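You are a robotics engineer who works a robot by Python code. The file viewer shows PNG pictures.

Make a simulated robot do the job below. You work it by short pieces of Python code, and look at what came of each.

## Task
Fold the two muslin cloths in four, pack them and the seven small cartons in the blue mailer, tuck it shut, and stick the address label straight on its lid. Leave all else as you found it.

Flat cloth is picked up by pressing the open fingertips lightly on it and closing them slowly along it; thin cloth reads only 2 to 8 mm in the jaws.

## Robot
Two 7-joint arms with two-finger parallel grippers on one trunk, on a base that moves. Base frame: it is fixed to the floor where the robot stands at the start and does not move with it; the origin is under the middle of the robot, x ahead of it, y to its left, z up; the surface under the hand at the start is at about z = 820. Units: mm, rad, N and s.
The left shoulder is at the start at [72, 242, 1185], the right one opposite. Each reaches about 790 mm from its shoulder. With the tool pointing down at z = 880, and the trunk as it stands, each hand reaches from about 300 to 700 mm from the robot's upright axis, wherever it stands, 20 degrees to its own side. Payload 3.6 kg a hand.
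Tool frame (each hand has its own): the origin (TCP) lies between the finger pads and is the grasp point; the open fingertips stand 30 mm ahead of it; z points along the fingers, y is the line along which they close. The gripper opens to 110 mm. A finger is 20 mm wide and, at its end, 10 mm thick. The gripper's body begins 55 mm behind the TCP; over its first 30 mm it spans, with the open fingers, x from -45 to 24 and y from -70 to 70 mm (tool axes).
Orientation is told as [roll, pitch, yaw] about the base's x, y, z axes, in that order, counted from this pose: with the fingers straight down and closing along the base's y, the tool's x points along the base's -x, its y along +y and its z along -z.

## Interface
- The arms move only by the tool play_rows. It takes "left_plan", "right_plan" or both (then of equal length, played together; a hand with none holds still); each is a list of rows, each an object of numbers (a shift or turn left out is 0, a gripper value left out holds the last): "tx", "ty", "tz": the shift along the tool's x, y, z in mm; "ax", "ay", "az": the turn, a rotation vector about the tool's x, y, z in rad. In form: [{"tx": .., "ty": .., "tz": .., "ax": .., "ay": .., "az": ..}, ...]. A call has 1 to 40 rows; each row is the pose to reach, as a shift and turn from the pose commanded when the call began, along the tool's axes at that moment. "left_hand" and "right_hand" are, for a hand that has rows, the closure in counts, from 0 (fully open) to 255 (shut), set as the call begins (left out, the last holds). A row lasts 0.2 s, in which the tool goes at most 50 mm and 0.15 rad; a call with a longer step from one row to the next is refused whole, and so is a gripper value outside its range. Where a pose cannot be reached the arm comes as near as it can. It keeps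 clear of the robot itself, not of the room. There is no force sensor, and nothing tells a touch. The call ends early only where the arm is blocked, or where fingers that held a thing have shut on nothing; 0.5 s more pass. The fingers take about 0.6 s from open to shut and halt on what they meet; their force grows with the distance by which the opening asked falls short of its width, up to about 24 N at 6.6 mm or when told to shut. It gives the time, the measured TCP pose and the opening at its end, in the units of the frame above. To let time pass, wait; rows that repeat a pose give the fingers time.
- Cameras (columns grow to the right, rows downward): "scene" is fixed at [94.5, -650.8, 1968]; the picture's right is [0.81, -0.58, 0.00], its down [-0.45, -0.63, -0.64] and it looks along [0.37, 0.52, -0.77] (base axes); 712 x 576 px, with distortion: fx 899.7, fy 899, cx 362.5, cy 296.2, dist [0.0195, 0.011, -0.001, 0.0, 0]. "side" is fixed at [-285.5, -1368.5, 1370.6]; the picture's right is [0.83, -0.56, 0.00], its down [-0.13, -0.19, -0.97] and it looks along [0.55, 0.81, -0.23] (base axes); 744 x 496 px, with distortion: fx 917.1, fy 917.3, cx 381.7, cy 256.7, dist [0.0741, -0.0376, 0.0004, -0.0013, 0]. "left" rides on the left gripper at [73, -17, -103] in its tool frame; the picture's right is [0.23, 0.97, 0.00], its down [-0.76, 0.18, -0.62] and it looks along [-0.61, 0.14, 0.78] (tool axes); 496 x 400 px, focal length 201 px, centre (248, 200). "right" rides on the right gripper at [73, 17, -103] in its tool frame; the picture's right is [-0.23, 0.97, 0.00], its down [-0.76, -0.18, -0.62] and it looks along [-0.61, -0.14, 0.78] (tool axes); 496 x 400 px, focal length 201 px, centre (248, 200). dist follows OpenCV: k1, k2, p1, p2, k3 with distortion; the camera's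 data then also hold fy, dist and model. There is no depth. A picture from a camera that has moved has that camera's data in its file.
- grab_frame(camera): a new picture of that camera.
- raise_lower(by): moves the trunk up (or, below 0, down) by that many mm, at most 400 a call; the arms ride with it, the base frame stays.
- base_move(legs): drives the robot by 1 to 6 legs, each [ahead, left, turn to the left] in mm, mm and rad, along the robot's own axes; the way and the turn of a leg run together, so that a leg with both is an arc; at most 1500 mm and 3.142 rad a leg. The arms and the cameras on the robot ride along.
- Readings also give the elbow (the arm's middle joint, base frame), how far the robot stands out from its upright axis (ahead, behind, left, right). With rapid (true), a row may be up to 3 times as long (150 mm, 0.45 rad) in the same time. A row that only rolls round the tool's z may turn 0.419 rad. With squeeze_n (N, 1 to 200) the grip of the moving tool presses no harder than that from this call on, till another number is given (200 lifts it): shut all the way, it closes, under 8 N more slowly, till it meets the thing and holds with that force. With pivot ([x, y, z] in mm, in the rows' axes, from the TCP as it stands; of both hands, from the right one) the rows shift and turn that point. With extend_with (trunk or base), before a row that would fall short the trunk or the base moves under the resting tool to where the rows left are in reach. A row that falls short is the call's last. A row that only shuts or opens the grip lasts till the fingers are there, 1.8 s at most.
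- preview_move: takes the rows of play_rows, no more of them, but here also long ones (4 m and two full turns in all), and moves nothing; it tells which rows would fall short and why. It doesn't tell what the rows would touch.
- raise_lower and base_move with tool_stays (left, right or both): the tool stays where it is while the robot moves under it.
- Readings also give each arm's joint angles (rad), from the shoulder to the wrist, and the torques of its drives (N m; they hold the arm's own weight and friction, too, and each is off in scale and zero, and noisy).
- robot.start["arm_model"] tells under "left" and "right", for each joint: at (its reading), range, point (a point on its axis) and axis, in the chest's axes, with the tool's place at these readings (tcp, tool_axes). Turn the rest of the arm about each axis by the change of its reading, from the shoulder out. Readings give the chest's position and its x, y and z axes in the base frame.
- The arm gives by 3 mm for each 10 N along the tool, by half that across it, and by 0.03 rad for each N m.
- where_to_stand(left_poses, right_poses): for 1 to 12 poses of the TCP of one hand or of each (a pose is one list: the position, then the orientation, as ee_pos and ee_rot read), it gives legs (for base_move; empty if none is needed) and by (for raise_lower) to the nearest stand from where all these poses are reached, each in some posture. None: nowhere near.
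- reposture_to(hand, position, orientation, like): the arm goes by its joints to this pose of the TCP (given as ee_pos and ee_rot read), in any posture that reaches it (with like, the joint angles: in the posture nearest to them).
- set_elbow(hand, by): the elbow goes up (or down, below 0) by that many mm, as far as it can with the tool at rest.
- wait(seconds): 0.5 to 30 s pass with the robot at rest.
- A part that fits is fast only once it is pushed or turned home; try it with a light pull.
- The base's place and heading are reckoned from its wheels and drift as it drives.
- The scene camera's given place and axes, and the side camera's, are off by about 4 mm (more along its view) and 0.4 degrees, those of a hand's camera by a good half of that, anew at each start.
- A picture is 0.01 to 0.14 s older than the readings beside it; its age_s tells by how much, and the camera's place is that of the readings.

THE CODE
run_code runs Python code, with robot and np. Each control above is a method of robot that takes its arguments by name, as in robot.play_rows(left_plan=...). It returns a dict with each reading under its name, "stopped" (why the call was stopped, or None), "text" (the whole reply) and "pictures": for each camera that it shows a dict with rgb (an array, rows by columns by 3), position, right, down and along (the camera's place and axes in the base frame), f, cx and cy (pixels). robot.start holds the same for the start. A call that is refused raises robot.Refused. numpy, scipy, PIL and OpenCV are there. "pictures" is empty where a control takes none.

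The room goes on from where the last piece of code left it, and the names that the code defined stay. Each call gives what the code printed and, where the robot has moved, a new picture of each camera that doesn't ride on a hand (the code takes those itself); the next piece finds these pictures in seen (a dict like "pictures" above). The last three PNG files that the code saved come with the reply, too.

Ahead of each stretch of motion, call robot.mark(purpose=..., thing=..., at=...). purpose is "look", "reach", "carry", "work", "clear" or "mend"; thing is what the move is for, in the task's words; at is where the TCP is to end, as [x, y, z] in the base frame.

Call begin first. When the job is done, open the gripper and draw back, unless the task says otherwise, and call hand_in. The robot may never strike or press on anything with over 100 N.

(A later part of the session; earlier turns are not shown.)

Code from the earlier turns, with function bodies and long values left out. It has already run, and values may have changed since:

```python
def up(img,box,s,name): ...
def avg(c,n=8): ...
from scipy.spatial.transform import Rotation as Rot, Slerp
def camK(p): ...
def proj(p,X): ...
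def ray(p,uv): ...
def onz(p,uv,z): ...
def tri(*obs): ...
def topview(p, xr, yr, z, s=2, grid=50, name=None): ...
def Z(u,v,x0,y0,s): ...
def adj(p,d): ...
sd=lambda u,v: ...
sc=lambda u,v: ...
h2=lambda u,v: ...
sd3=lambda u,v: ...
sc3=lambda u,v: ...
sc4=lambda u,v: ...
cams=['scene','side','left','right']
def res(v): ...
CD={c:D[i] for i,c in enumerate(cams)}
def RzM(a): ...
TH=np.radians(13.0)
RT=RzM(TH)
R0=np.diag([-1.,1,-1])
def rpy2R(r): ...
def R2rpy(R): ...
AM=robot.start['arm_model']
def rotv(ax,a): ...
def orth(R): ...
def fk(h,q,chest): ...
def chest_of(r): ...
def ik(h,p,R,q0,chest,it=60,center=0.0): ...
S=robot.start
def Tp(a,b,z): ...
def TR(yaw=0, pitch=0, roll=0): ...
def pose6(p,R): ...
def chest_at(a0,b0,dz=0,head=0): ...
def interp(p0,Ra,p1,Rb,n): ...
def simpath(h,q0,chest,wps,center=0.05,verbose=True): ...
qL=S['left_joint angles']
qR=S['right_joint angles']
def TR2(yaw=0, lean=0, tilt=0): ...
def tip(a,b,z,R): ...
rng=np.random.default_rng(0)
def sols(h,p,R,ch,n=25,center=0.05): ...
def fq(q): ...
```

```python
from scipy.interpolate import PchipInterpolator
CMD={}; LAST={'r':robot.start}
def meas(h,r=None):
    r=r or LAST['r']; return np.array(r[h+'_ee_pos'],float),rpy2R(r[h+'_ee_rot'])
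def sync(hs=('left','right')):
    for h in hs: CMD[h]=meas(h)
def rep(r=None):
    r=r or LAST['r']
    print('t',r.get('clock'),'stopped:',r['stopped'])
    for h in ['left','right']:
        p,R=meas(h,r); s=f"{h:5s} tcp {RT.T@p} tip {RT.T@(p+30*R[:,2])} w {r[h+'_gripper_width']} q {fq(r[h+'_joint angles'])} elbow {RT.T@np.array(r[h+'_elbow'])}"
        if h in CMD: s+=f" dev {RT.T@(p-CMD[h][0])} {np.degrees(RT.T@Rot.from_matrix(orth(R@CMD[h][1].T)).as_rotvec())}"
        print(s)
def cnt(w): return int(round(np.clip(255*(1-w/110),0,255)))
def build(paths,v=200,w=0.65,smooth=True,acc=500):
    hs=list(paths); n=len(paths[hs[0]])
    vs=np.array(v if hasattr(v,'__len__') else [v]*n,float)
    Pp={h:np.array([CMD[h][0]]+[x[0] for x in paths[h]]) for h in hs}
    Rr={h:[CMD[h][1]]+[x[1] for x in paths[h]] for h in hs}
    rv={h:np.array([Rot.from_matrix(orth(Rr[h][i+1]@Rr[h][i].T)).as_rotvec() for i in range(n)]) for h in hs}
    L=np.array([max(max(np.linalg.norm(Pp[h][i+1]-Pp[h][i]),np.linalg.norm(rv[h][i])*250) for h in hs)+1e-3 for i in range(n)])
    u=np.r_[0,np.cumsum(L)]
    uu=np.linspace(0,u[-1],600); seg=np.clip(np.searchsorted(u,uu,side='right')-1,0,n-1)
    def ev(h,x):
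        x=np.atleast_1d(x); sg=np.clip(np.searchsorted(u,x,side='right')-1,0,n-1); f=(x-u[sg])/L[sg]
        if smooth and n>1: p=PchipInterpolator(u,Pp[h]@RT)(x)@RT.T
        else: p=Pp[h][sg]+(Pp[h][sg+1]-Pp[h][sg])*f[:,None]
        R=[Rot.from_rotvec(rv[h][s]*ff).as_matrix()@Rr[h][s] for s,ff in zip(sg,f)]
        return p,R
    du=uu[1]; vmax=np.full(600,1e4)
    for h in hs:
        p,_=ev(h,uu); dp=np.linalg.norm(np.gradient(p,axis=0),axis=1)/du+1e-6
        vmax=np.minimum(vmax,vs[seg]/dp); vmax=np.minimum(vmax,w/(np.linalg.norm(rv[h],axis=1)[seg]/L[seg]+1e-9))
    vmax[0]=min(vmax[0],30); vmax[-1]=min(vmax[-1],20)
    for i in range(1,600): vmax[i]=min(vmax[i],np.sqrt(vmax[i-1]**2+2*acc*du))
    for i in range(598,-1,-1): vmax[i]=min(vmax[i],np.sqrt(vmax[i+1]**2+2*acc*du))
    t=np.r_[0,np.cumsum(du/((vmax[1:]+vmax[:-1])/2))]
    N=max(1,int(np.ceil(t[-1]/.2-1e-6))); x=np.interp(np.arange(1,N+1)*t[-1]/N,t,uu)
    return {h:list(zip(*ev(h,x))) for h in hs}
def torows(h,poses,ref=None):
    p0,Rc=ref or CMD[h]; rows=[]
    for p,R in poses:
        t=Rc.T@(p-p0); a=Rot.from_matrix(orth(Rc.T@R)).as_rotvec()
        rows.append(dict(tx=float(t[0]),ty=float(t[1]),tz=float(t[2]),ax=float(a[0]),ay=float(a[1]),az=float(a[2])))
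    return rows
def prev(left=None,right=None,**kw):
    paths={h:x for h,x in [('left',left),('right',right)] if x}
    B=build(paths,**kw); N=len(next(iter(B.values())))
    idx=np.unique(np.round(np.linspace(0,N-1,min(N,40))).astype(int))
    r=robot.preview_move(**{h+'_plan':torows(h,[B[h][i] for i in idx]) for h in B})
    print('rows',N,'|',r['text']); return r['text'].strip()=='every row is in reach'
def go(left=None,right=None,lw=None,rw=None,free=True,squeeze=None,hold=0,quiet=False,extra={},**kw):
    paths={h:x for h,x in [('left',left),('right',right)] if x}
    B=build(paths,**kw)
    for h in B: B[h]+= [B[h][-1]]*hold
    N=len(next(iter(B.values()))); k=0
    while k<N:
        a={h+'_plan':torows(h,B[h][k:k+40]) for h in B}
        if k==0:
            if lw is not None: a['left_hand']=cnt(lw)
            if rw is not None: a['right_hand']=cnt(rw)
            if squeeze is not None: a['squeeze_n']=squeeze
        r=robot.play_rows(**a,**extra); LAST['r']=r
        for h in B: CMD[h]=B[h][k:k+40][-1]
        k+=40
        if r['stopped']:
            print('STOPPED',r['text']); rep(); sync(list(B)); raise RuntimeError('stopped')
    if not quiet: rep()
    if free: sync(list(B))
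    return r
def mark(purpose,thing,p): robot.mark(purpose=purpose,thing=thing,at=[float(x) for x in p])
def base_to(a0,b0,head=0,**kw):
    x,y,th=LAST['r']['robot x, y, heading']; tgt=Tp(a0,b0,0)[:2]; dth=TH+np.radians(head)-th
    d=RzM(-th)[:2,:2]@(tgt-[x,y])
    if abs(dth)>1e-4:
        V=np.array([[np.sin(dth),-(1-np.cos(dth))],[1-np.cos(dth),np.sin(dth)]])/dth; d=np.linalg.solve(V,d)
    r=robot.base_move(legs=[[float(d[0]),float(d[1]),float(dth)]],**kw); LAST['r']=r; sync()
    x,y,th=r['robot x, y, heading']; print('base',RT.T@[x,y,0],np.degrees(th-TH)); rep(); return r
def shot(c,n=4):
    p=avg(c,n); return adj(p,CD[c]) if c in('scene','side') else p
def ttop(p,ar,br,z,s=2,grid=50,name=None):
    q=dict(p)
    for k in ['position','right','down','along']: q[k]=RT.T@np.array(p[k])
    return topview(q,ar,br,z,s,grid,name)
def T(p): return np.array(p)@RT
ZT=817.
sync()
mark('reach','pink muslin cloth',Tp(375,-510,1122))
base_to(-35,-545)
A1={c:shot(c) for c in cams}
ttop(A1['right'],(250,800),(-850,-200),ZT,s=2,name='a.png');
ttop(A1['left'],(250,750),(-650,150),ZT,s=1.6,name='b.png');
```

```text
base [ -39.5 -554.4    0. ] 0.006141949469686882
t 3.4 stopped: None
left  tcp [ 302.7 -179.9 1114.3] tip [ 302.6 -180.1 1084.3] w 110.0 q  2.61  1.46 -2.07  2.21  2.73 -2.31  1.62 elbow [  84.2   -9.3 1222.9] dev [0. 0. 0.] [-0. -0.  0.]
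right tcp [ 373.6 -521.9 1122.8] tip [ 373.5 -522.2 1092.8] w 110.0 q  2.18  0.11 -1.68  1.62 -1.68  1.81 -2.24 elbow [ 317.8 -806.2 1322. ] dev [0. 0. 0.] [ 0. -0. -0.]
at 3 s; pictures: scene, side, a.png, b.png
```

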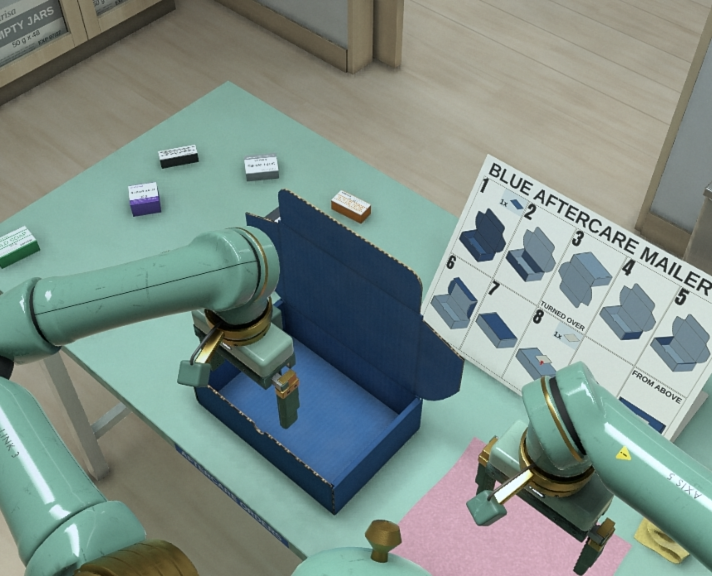

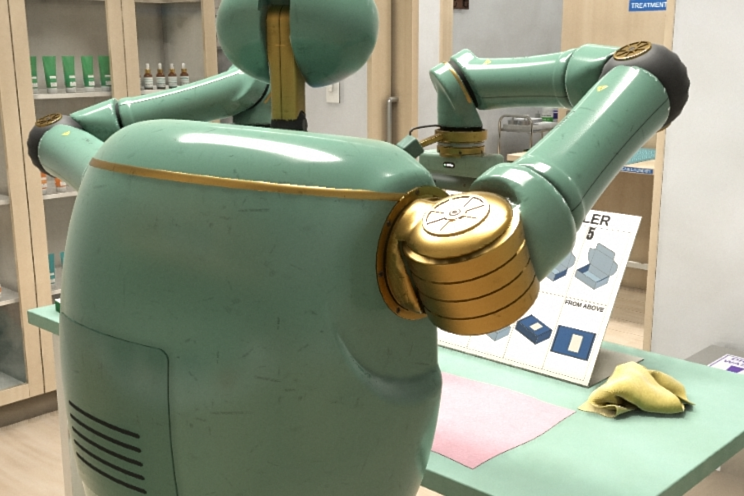

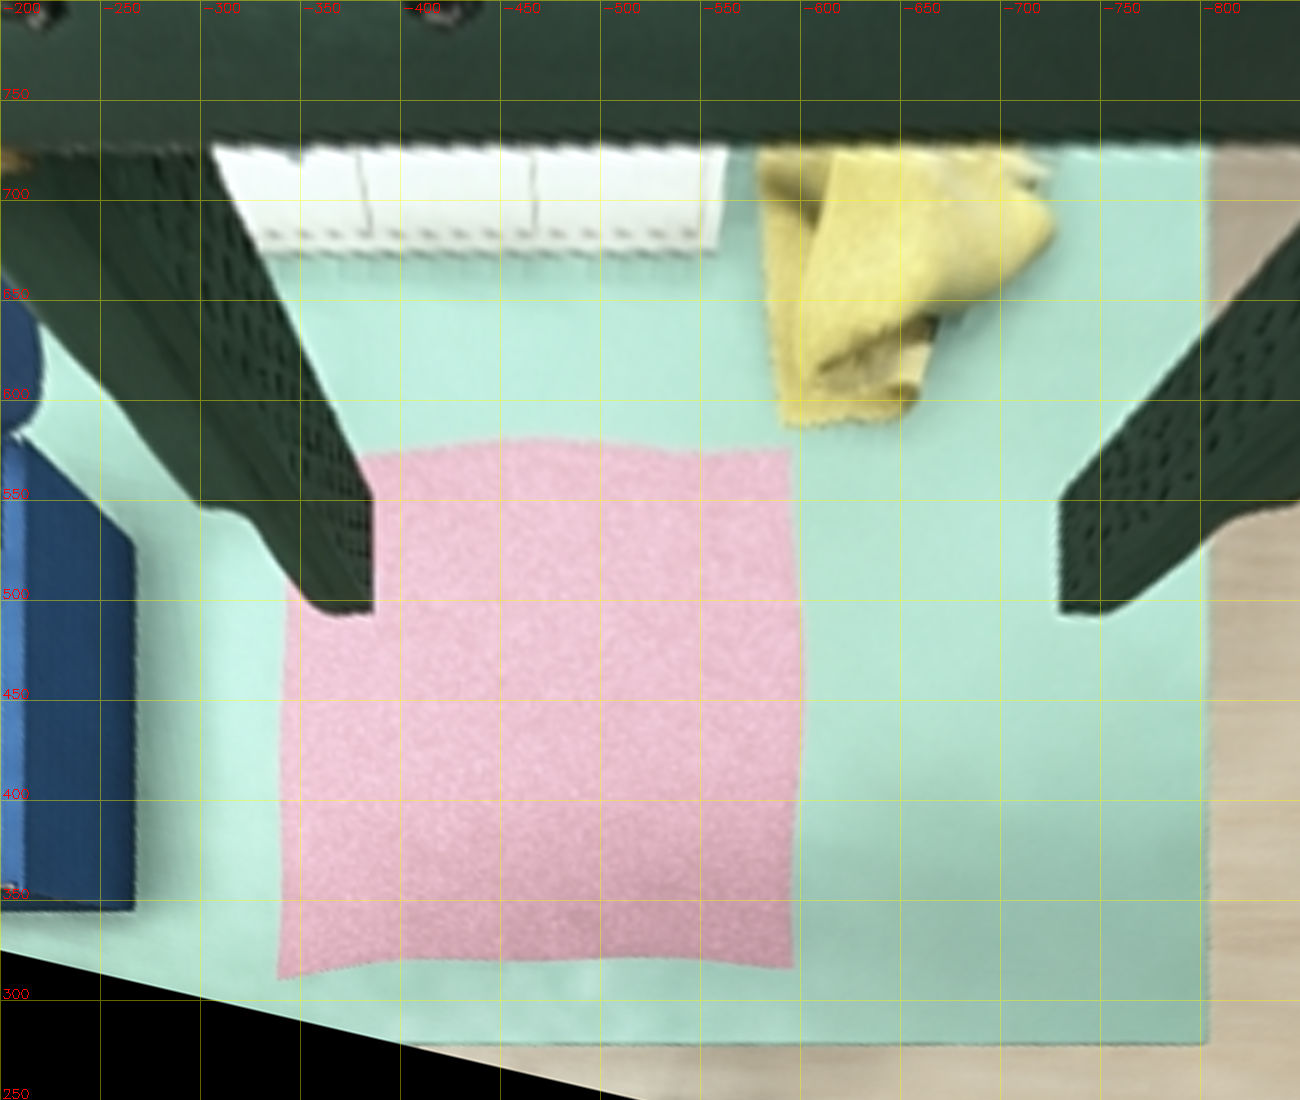

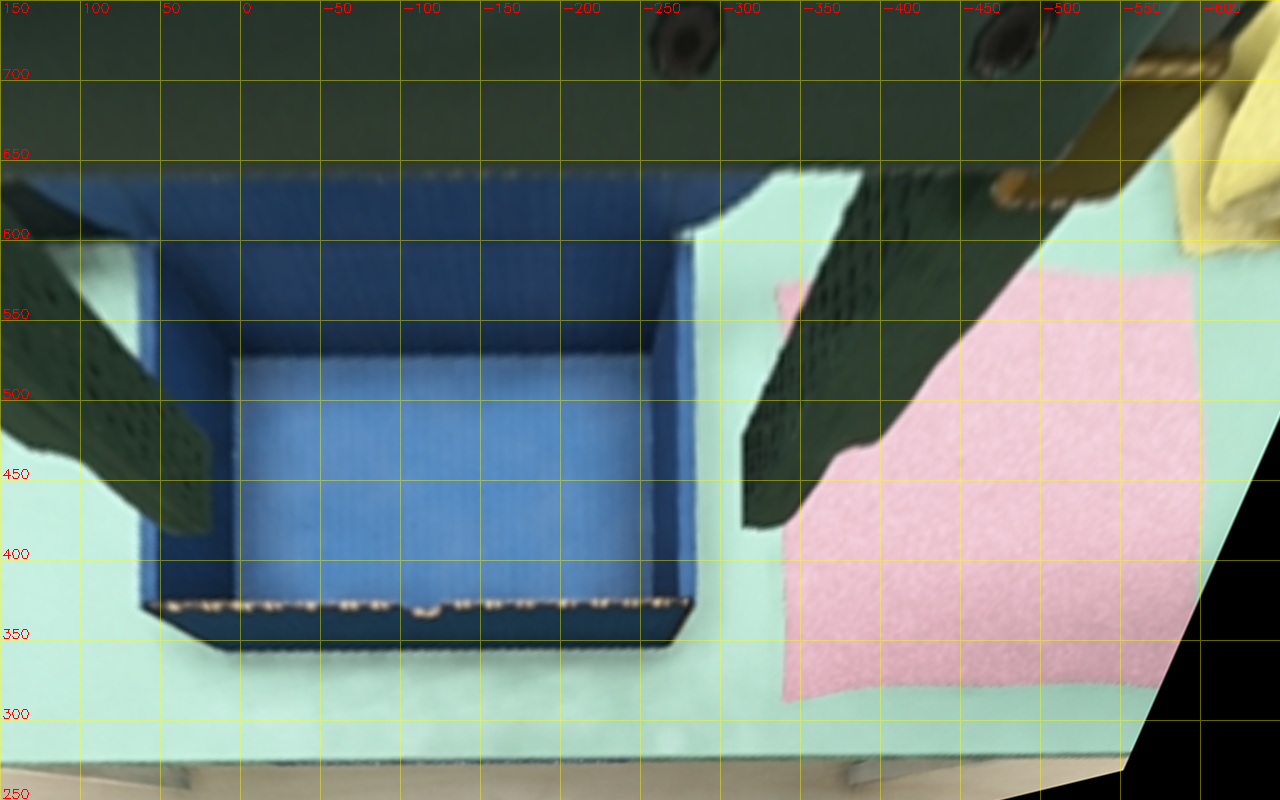

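```python
Rp=TR2(-90,25,0)
aL,aR=572-6-24,575-6-24; bL,bR=-362,-562
Lw=[tip(390,-375,1000,TR2(-55,18)),tip(aL-25,bL-4,885,Rp),tip(aL,bL,848,Rp)]
Rw=[tip(420,-610,1010,TR2(-55,18)),tip(aR-25,bR-4,885,Rp),tip(aR,bR,848,Rp)]
prev(Lw,Rw)
L2=[tip(aL,bL,822,Rp),tip(500,bL,915,TR2(-90,25,-5)),tip(420,bL,905,TR2(-90,25,-14)),tip(375,bL,838,TR2(-90,25,-20))]
R2=[tip(aR,bR,822,Rp),tip(500,bR,915,TR2(-90,25,-5)),tip(420,bR,905,TR2(-90,25,-14)),tip(375,bR,838,TR2(-90,25,-20))]
prev(Lw+L2,Rw+R2)
```

```text
rows 16 | every row is in reach
rows 24 | every row is in reach
at 3 s; pictures: scene, side
```

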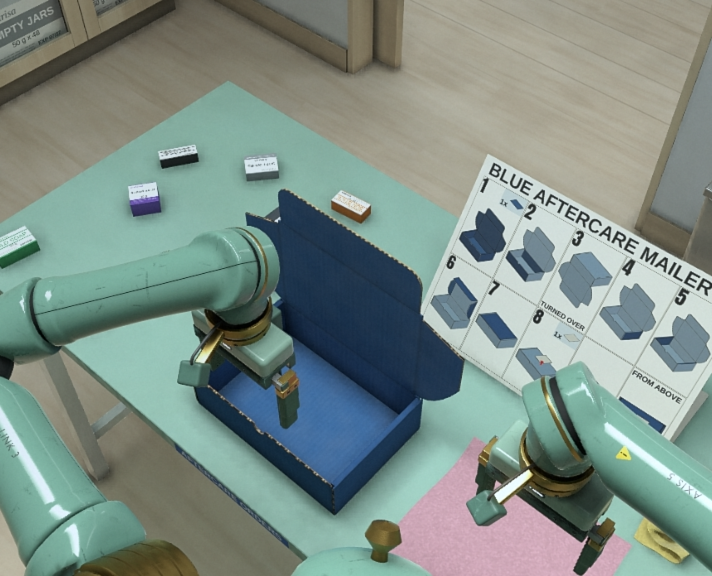

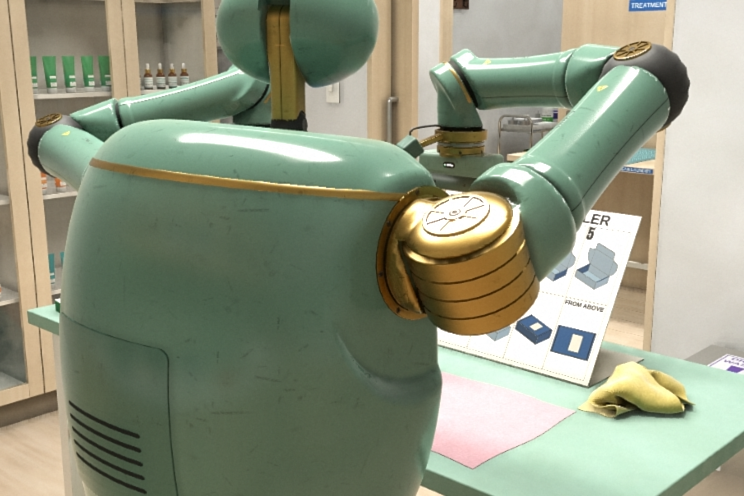

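```python
Lw=[tip(390,-375,1000,TR2(-55,18)),tip(515,bL-3,860,Rp)]
Rw=[tip(420,-610,1010,TR2(-55,18)),tip(518,bR-3,860,Rp)]
mark('reach','pink muslin cloth',tip(aL,bL,822,Rp)[0])
go(Lw,Rw,lw=48,rw=48,v=230,w=.7)
def hands(n=4,s=2,names=('a.png','b.png')):
    A={c:shot(c,n) for c in ['left','right']}
    for c,nm in zip(['left','right'],names): up(A[c]['rgb'],(0,0,496,300),s,nm)
    return A
A2=hands()
A2['scene']=shot('scene'); up(A2['scene']['rgb'],(352,276,712,576),3,'c.png');
```

```text
t 7.2 stopped: None
left  tcp [ 514.9 -378.4  887. ] tip [ 514.8 -365.6  859.9] w 48.4 q  1.58  0.32 -1.78  1.29  1.97 -2.05  0.13 elbow [ 337.7 -244.2 1138.9] dev [-0.1 -0.7 -0.2] [0.2 0.1 0. ]
right tcp [ 518.  -578.1  888.2] tip [ 518.1 -565.4  861.1] w 47.5 q  1.49  0.34 -1.62  1.28 -1.79  1.22 -1.04 elbow [ 332.6 -875.3 1116.9] dev [ 0.  -0.5  1. ] [ 0.2 -0.1 -0.2]
at 7 s; pictures: scene, side, a.png, b.png, c.png
```

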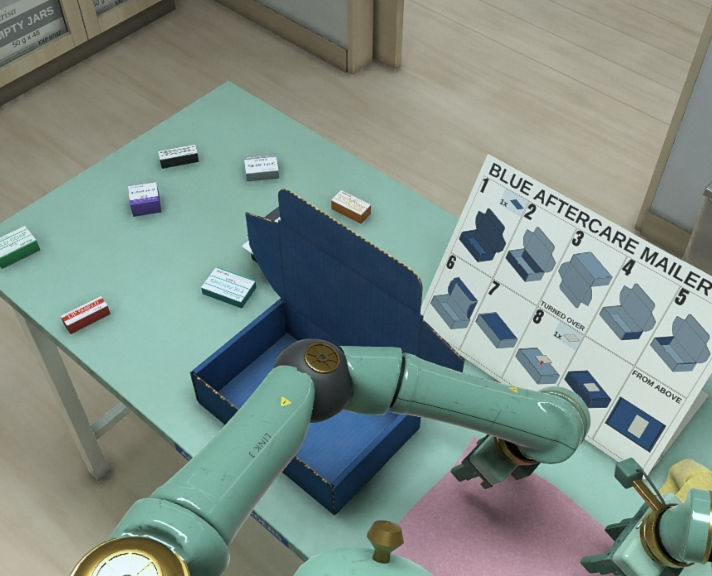

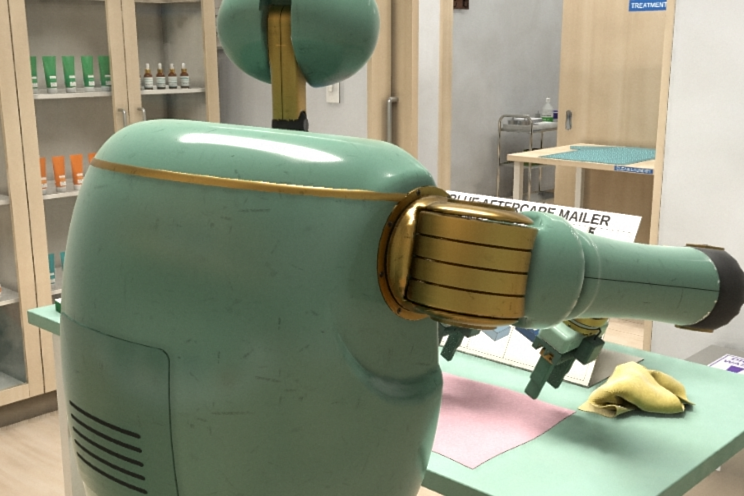

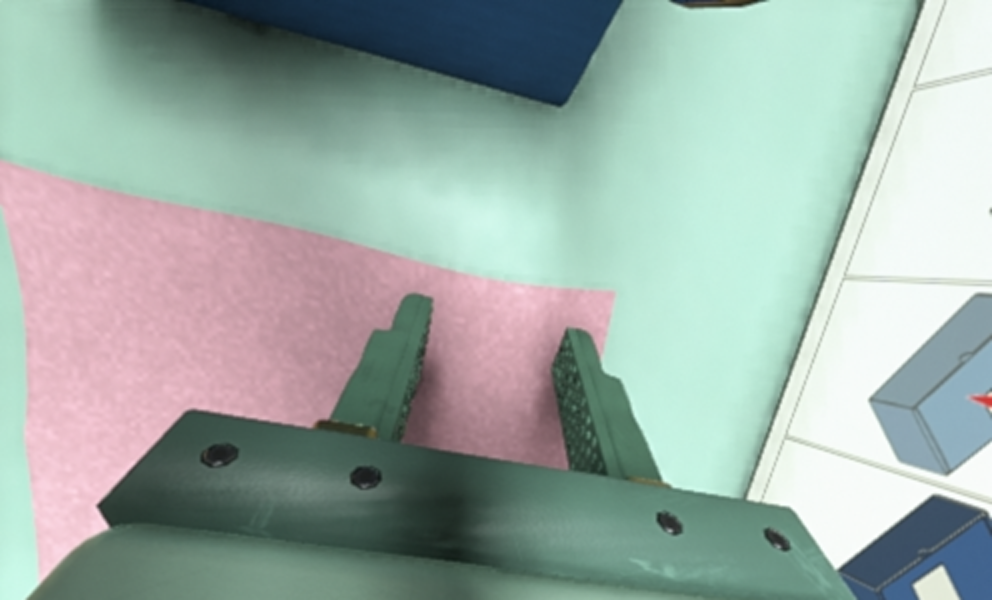

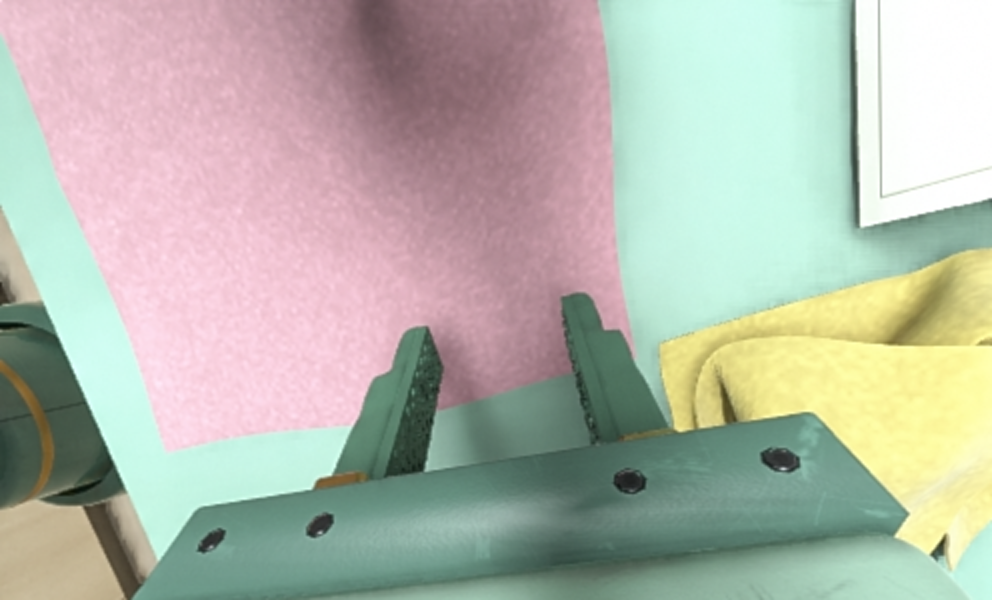

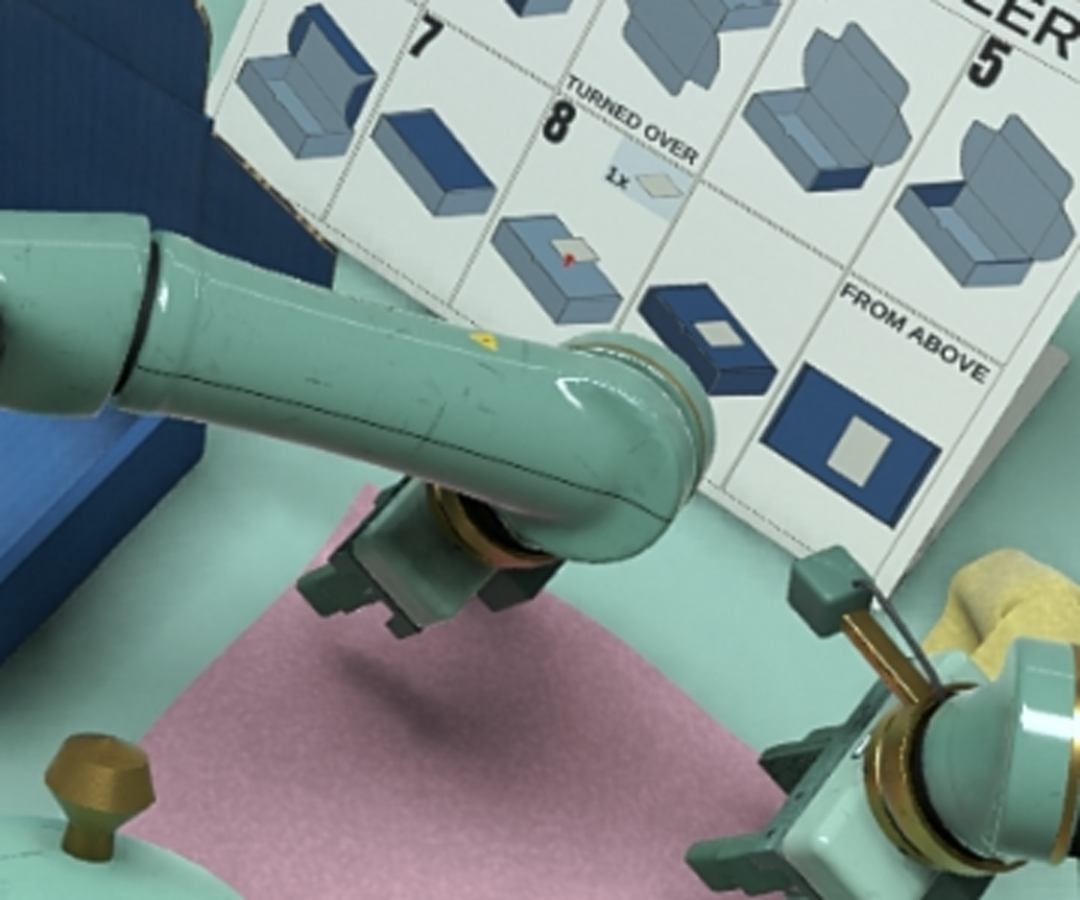

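```python
def toolpt(h,v,r=None):
    p,R=meas(h,r); return p+R@np.array(v,float)
for h in ['left','right']:
    w=LAST['r'][h+'_gripper_width']/2
    print(h,[ (proj(A2[h],toolpt(h,[10,s*w,30]))[0]+.5)*2-.5 for s in(-1,1)])
# cloth corners and box corner seen from two places
def Tt(o): return T(o[0]),o[1]
FL1=proj(A1['left'],Tp(750-284/1.6,150-776/1.6,ZT))[0]
print('FL',Tt(tri((A1['left'],FL1),(A2['left'],h2(615,292)))), T(onz(A2['left'],h2(615,292),818.5)))
NR1=proj(A1['right'],Tp(800-968/2,-200-793/2,ZT))[0]
print('NR',Tt(tri((A1['right'],NR1),(A2['right'],h2(165,451)))), T(onz(A2['right'],h2(165,451),818.5)))
yA1=proj(A1['right'],Tp(800-426/2,-200-782/2,ZT))[0]
print('yA',Tt(tri((A1['right'],yA1),(A2['right'],h2(660,343)))))
print('BRB',T(onz(A2['left'],h2(566,106),817)))
print('far edge R',T(onz(A2['right'],h2(630,335),818.5)),T(onz(A2['right'],h2(620,280),818.5)))
ttop(A2['left'],(280,700),(-520,-230),818.5,s=2.5,name='a.png');
ttop(A2['right'],(280,780),(-750,-400),818.5,s=2.5,name='b.png');
# camera housing of the right hand, from the scene picture
cpos=A2['right']['position']; al=np.array(A2['right']['along'])
for k in [0,15,30]: print(k,(proj(A2['scene'],cpos-k*al+Tp(3,3,0))[0]-[352,276])*3)
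```

```text
left [array([436.3, 298.3]), array([567.3, 326.3])]
right [array([426.6, 323.9]), array([555. , 296.3])]
FL (array([ 571.9, -335.6,  816.8]), array([0.9, 0.9])) [ 570.6 -336.4  818.5]
NR (array([ 316., -595.,  818.]), array([1.2, 1.2])) [ 316.9 -593.7  818.5]
yA (array([ 588.3, -589.5,  815.2]), array([1.9, 1.9]))
BRB [ 528.5 -266.5  817. ]
far edge R [ 574.8 -580.7  818.5] [ 573.8 -555.4  818.5]
0 [816.5 607.8]
15 [820.7 581.3]
30 [825.  554.3]
at 7 s; pictures: a.png, b.png
```

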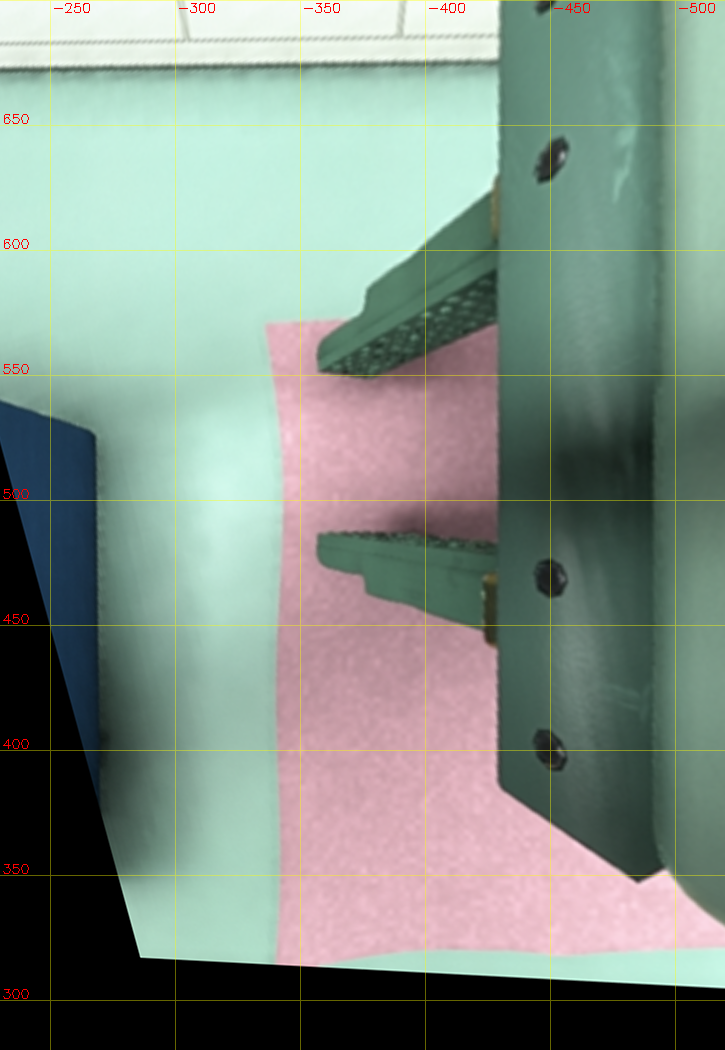

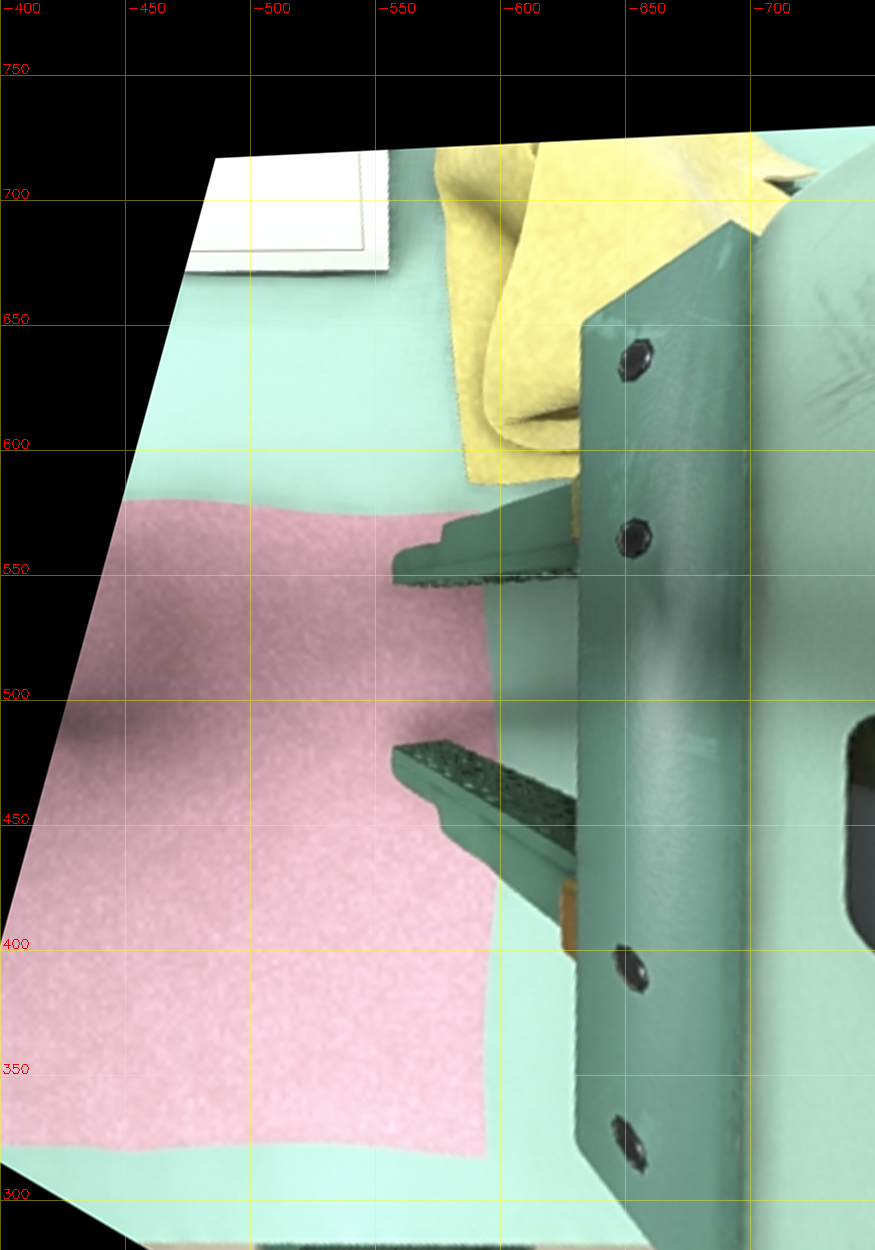

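```python
aL,aR=572-6-24,574-6-24
go([tip(aL-2,bL,838,Rp),tip(aL,bL,820.5,Rp)],[tip(aR-2,bR,838,Rp),tip(aR,bR,820.5,Rp)],v=[100,35],free=False)
print(LAST['r']['left_joint torques'],LAST['r']['right_joint torques'])
A3=hands()
```

```text
t 8.7 stopped: None
left  tcp [ 542.3 -375.1  851.3] tip [ 542.4 -362.3  824.2] w 48.4 q  1.49  0.24 -1.74  1.05  1.84 -1.96 -0.05 elbow [ 337.8 -270.9 1111. ] dev [ 0.3 -0.4  3.6] [ 0.2 -0.2  0. ]
right tcp [ 543.7 -574.8  847.7] tip [ 543.6 -562.2  820.5] w 47.5 q  1.43  0.22 -1.62  1.00 -1.74  1.21 -1.22 elbow [ 333.9 -838.4 1095. ] dev [-0.3 -0.2  0. ] [-0.1  0.4 -0.1]
[14.37, -1.39, 3.61, 0.35, 0.3, 0.26, 0.1] [15.54, 0.76, 4.93, 1.09, 0.43, -0.14, 0.14]
at 9 s; pictures: scene, side, a.png, b.png
```

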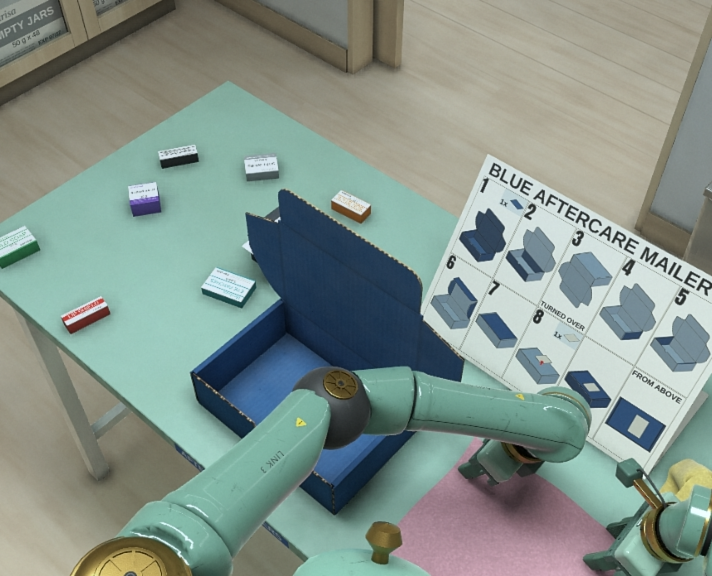

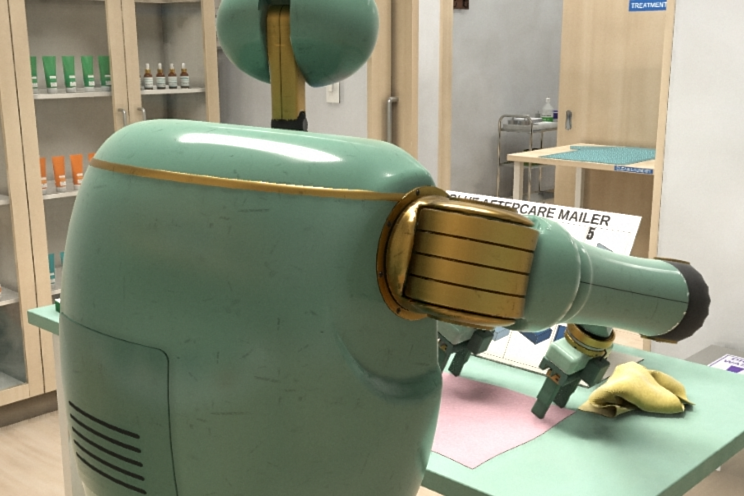

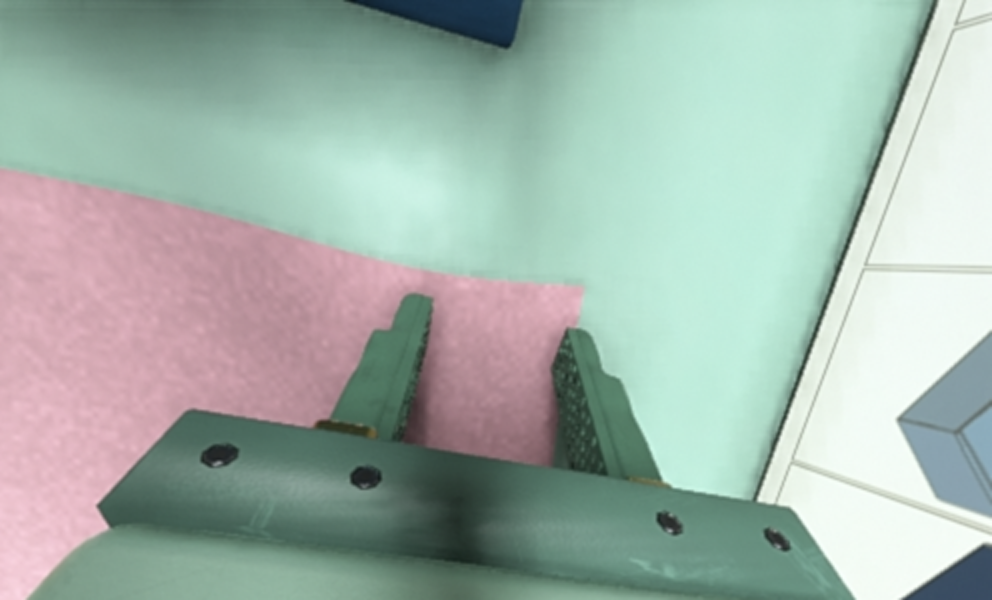

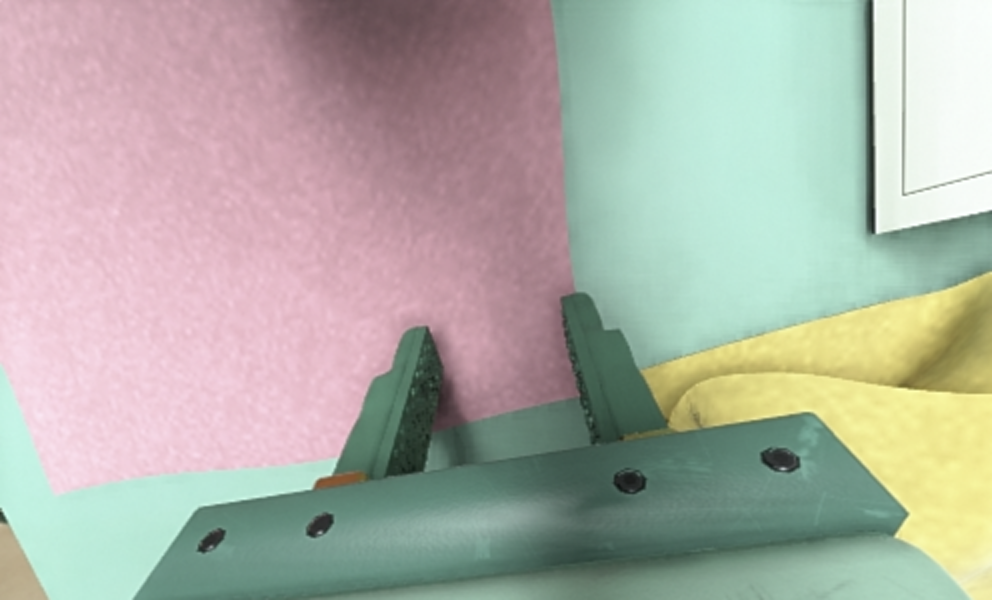

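```python
go([tip(aL,bL,821.7,Rp)],[tip(aR,bR,817.3,Rp)],v=30,free=False)
print(LAST['r']['left_joint torques'],LAST['r']['right_joint torques'])
```

```text
t 9.0 stopped: None
left  tcp [ 542.  -375.   851.5] tip [ 542.1 -362.3  824.4] w 48.4 q  1.49  0.24 -1.74  1.05  1.84 -1.96 -0.05 elbow [ 337.8 -270.9 1111. ] dev [ 0.  -0.4  2.6] [ 0.2 -0.2  0. ]
right tcp [ 543.8 -574.9  847.4] tip [ 543.7 -562.2  820.2] w 47.5 q  1.43  0.22 -1.62  1.00 -1.74  1.21 -1.22 elbow [ 333.9 -838.4 1095. ] dev [-0.2 -0.2  2.9] [0.  0.3 0. ]
[16.05, -0.13, 4.28, 0.61, 0.16, -0.07, 0.02] [12.08, 0.34, 3.59, -0.36, 0.07, -0.23, 0.04]
at 9 s; pictures: scene, side
```

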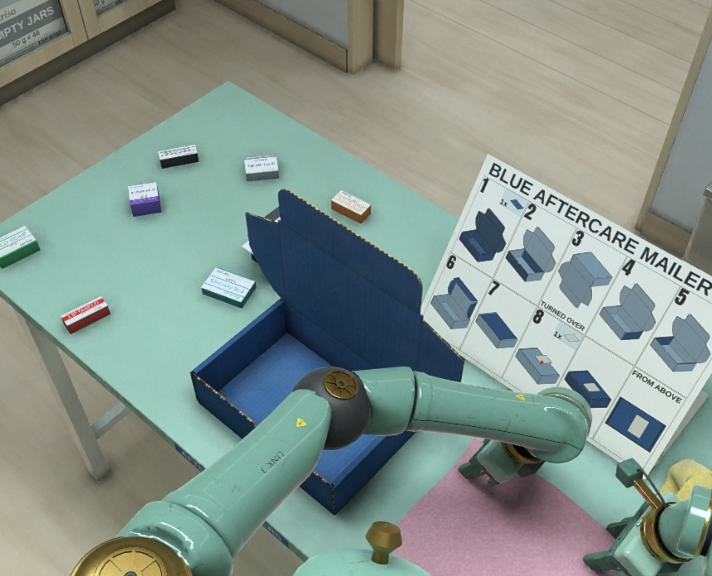

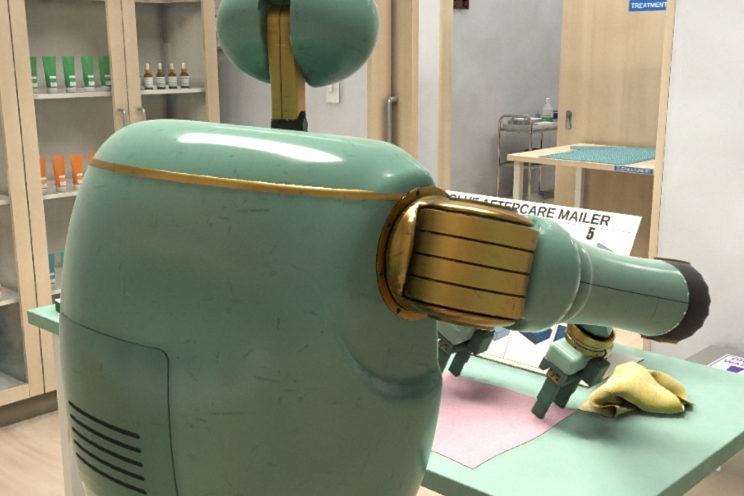

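```python
def grip(lw=None,rw=None,n=1,squeeze=None,quiet=True):
    a={}
    z=[dict(tx=0.)]*n
    if lw is not None: a.update(left_plan=z,left_hand=cnt(lw))
    if rw is not None: a.update(right_plan=z,right_hand=cnt(rw))
    if squeeze is not None: a['squeeze_n']=squeeze
    r=robot.play_rows(**a); LAST['r']=r
    print('t',r['clock'],'w',r['left_gripper_width'],r['right_gripper_width'],r['stopped'])
    return r
mark('work','pink muslin cloth',CMD['left'][0])
for w in [39,30,21]: grip(w,w)
rep()
A3=hands()
```

```text
t 9.6 w 38.5 37.8 None
t 10.2 w 28.6 27.9 None
t 10.9 w 18.7 21.1 None
t 10.9 stopped: None
left  tcp [ 541.9 -374.7  851.5] tip [ 542.1 -362.1  824.3] w 18.7 q  1.49  0.24 -1.74  1.06  1.83 -1.95 -0.05 elbow [ 337.2 -268.7 1110.9] dev [-0.1 -0.   2.6] [-0.1 -0.4 -0.2]
right tcp [ 544.  -575.2  847.4] tip [ 544.  -562.5  820.2] w 21.1 q  1.42  0.22 -1.62  1.01 -1.74  1.21 -1.22 elbow [ 333.7 -839.5 1094. ] dev [ 0.  -0.5  2.9] [ 0.1  0.2 -0.1]
at 11 s; pictures: scene, side, a.png, b.png
```

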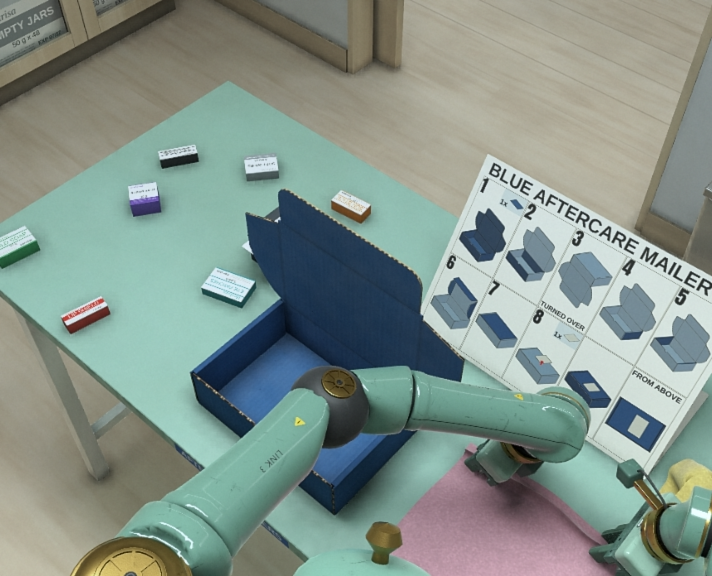

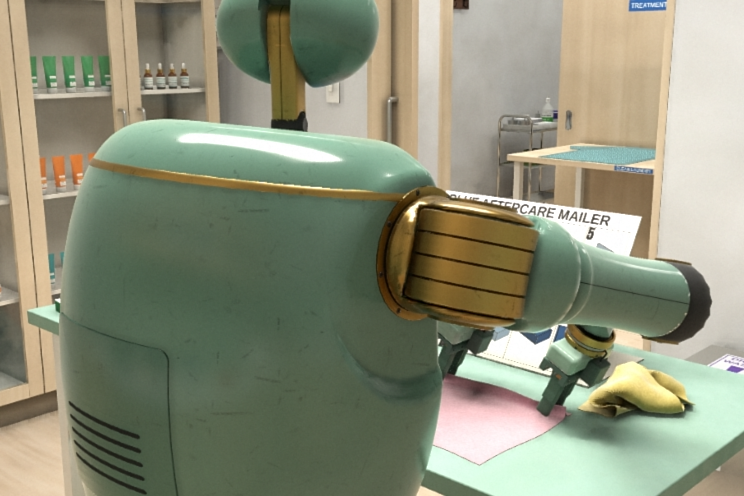

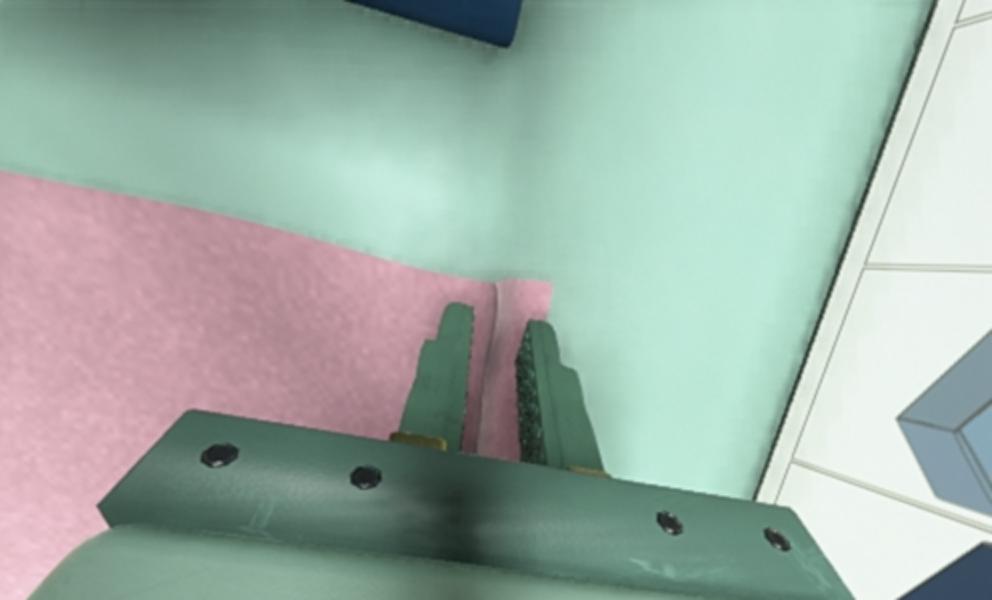

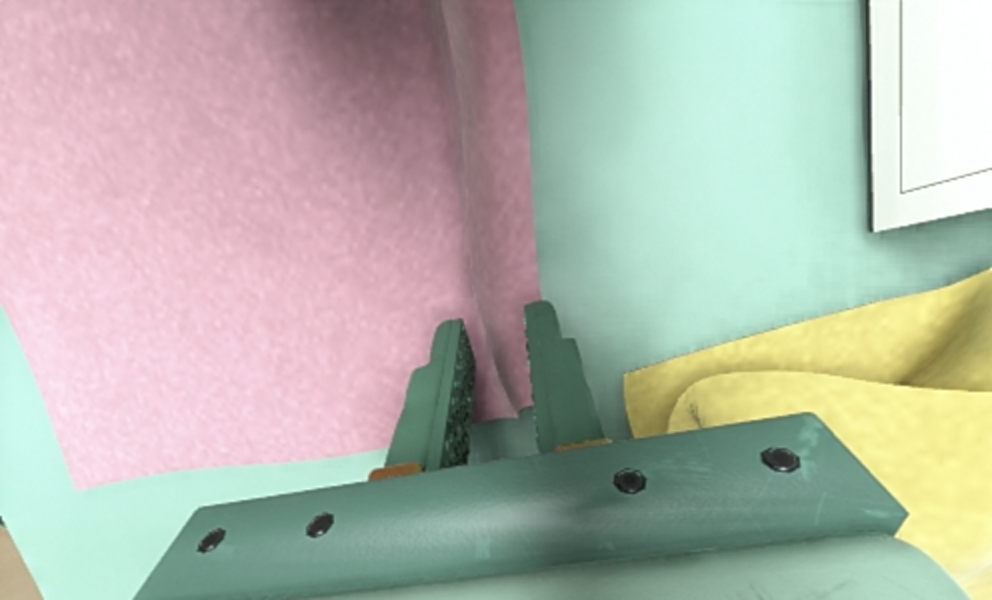

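```python
grip(13,13); grip(0,0,n=2)
zL,zR=824.4,820.2
def arcw(pts,b,z0,da=0): return [tip(a+da,b,z0+h,TR2(-90,25,t)) for a,h,t in pts]
pts=[(537,20,0),(515,52,-3),(472,74,-9),(428,60,-15)]
mark('work','pink muslin cloth',tip(393,bL,836,TR2(-90,25,-20))[0])
go(arcw(pts,bL,zL),arcw(pts,bR,zR,2),v=110)
A4=hands()
```

```text
t 11.4 w 11.0 11.7 None
t 16.8 w 2.9 3.3 None
t 19.0 stopped: None
left  tcp [ 421.  -374.6  911.4] tip [ 428.1 -362.   885.1] w 2.6 q  1.70  0.52 -1.91  1.97  1.84 -2.06  0.69 elbow [ 321.4 -186.2 1172. ] dev [0.1 0.1 0.7] [-0.2 -0.1 -0.1]
right tcp [ 423.3 -575.7  906.7] tip [ 430.1 -563.   880.4] w 2.6 q  1.53  0.53 -1.72  1.94 -2.33  1.11 -0.41 elbow [ 314.3 -932.4 1128.2] dev [ 0.3 -1.   0.2] [-0.1  0.3  0.1]
at 19 s; pictures: scene, side, a.png, b.png
```

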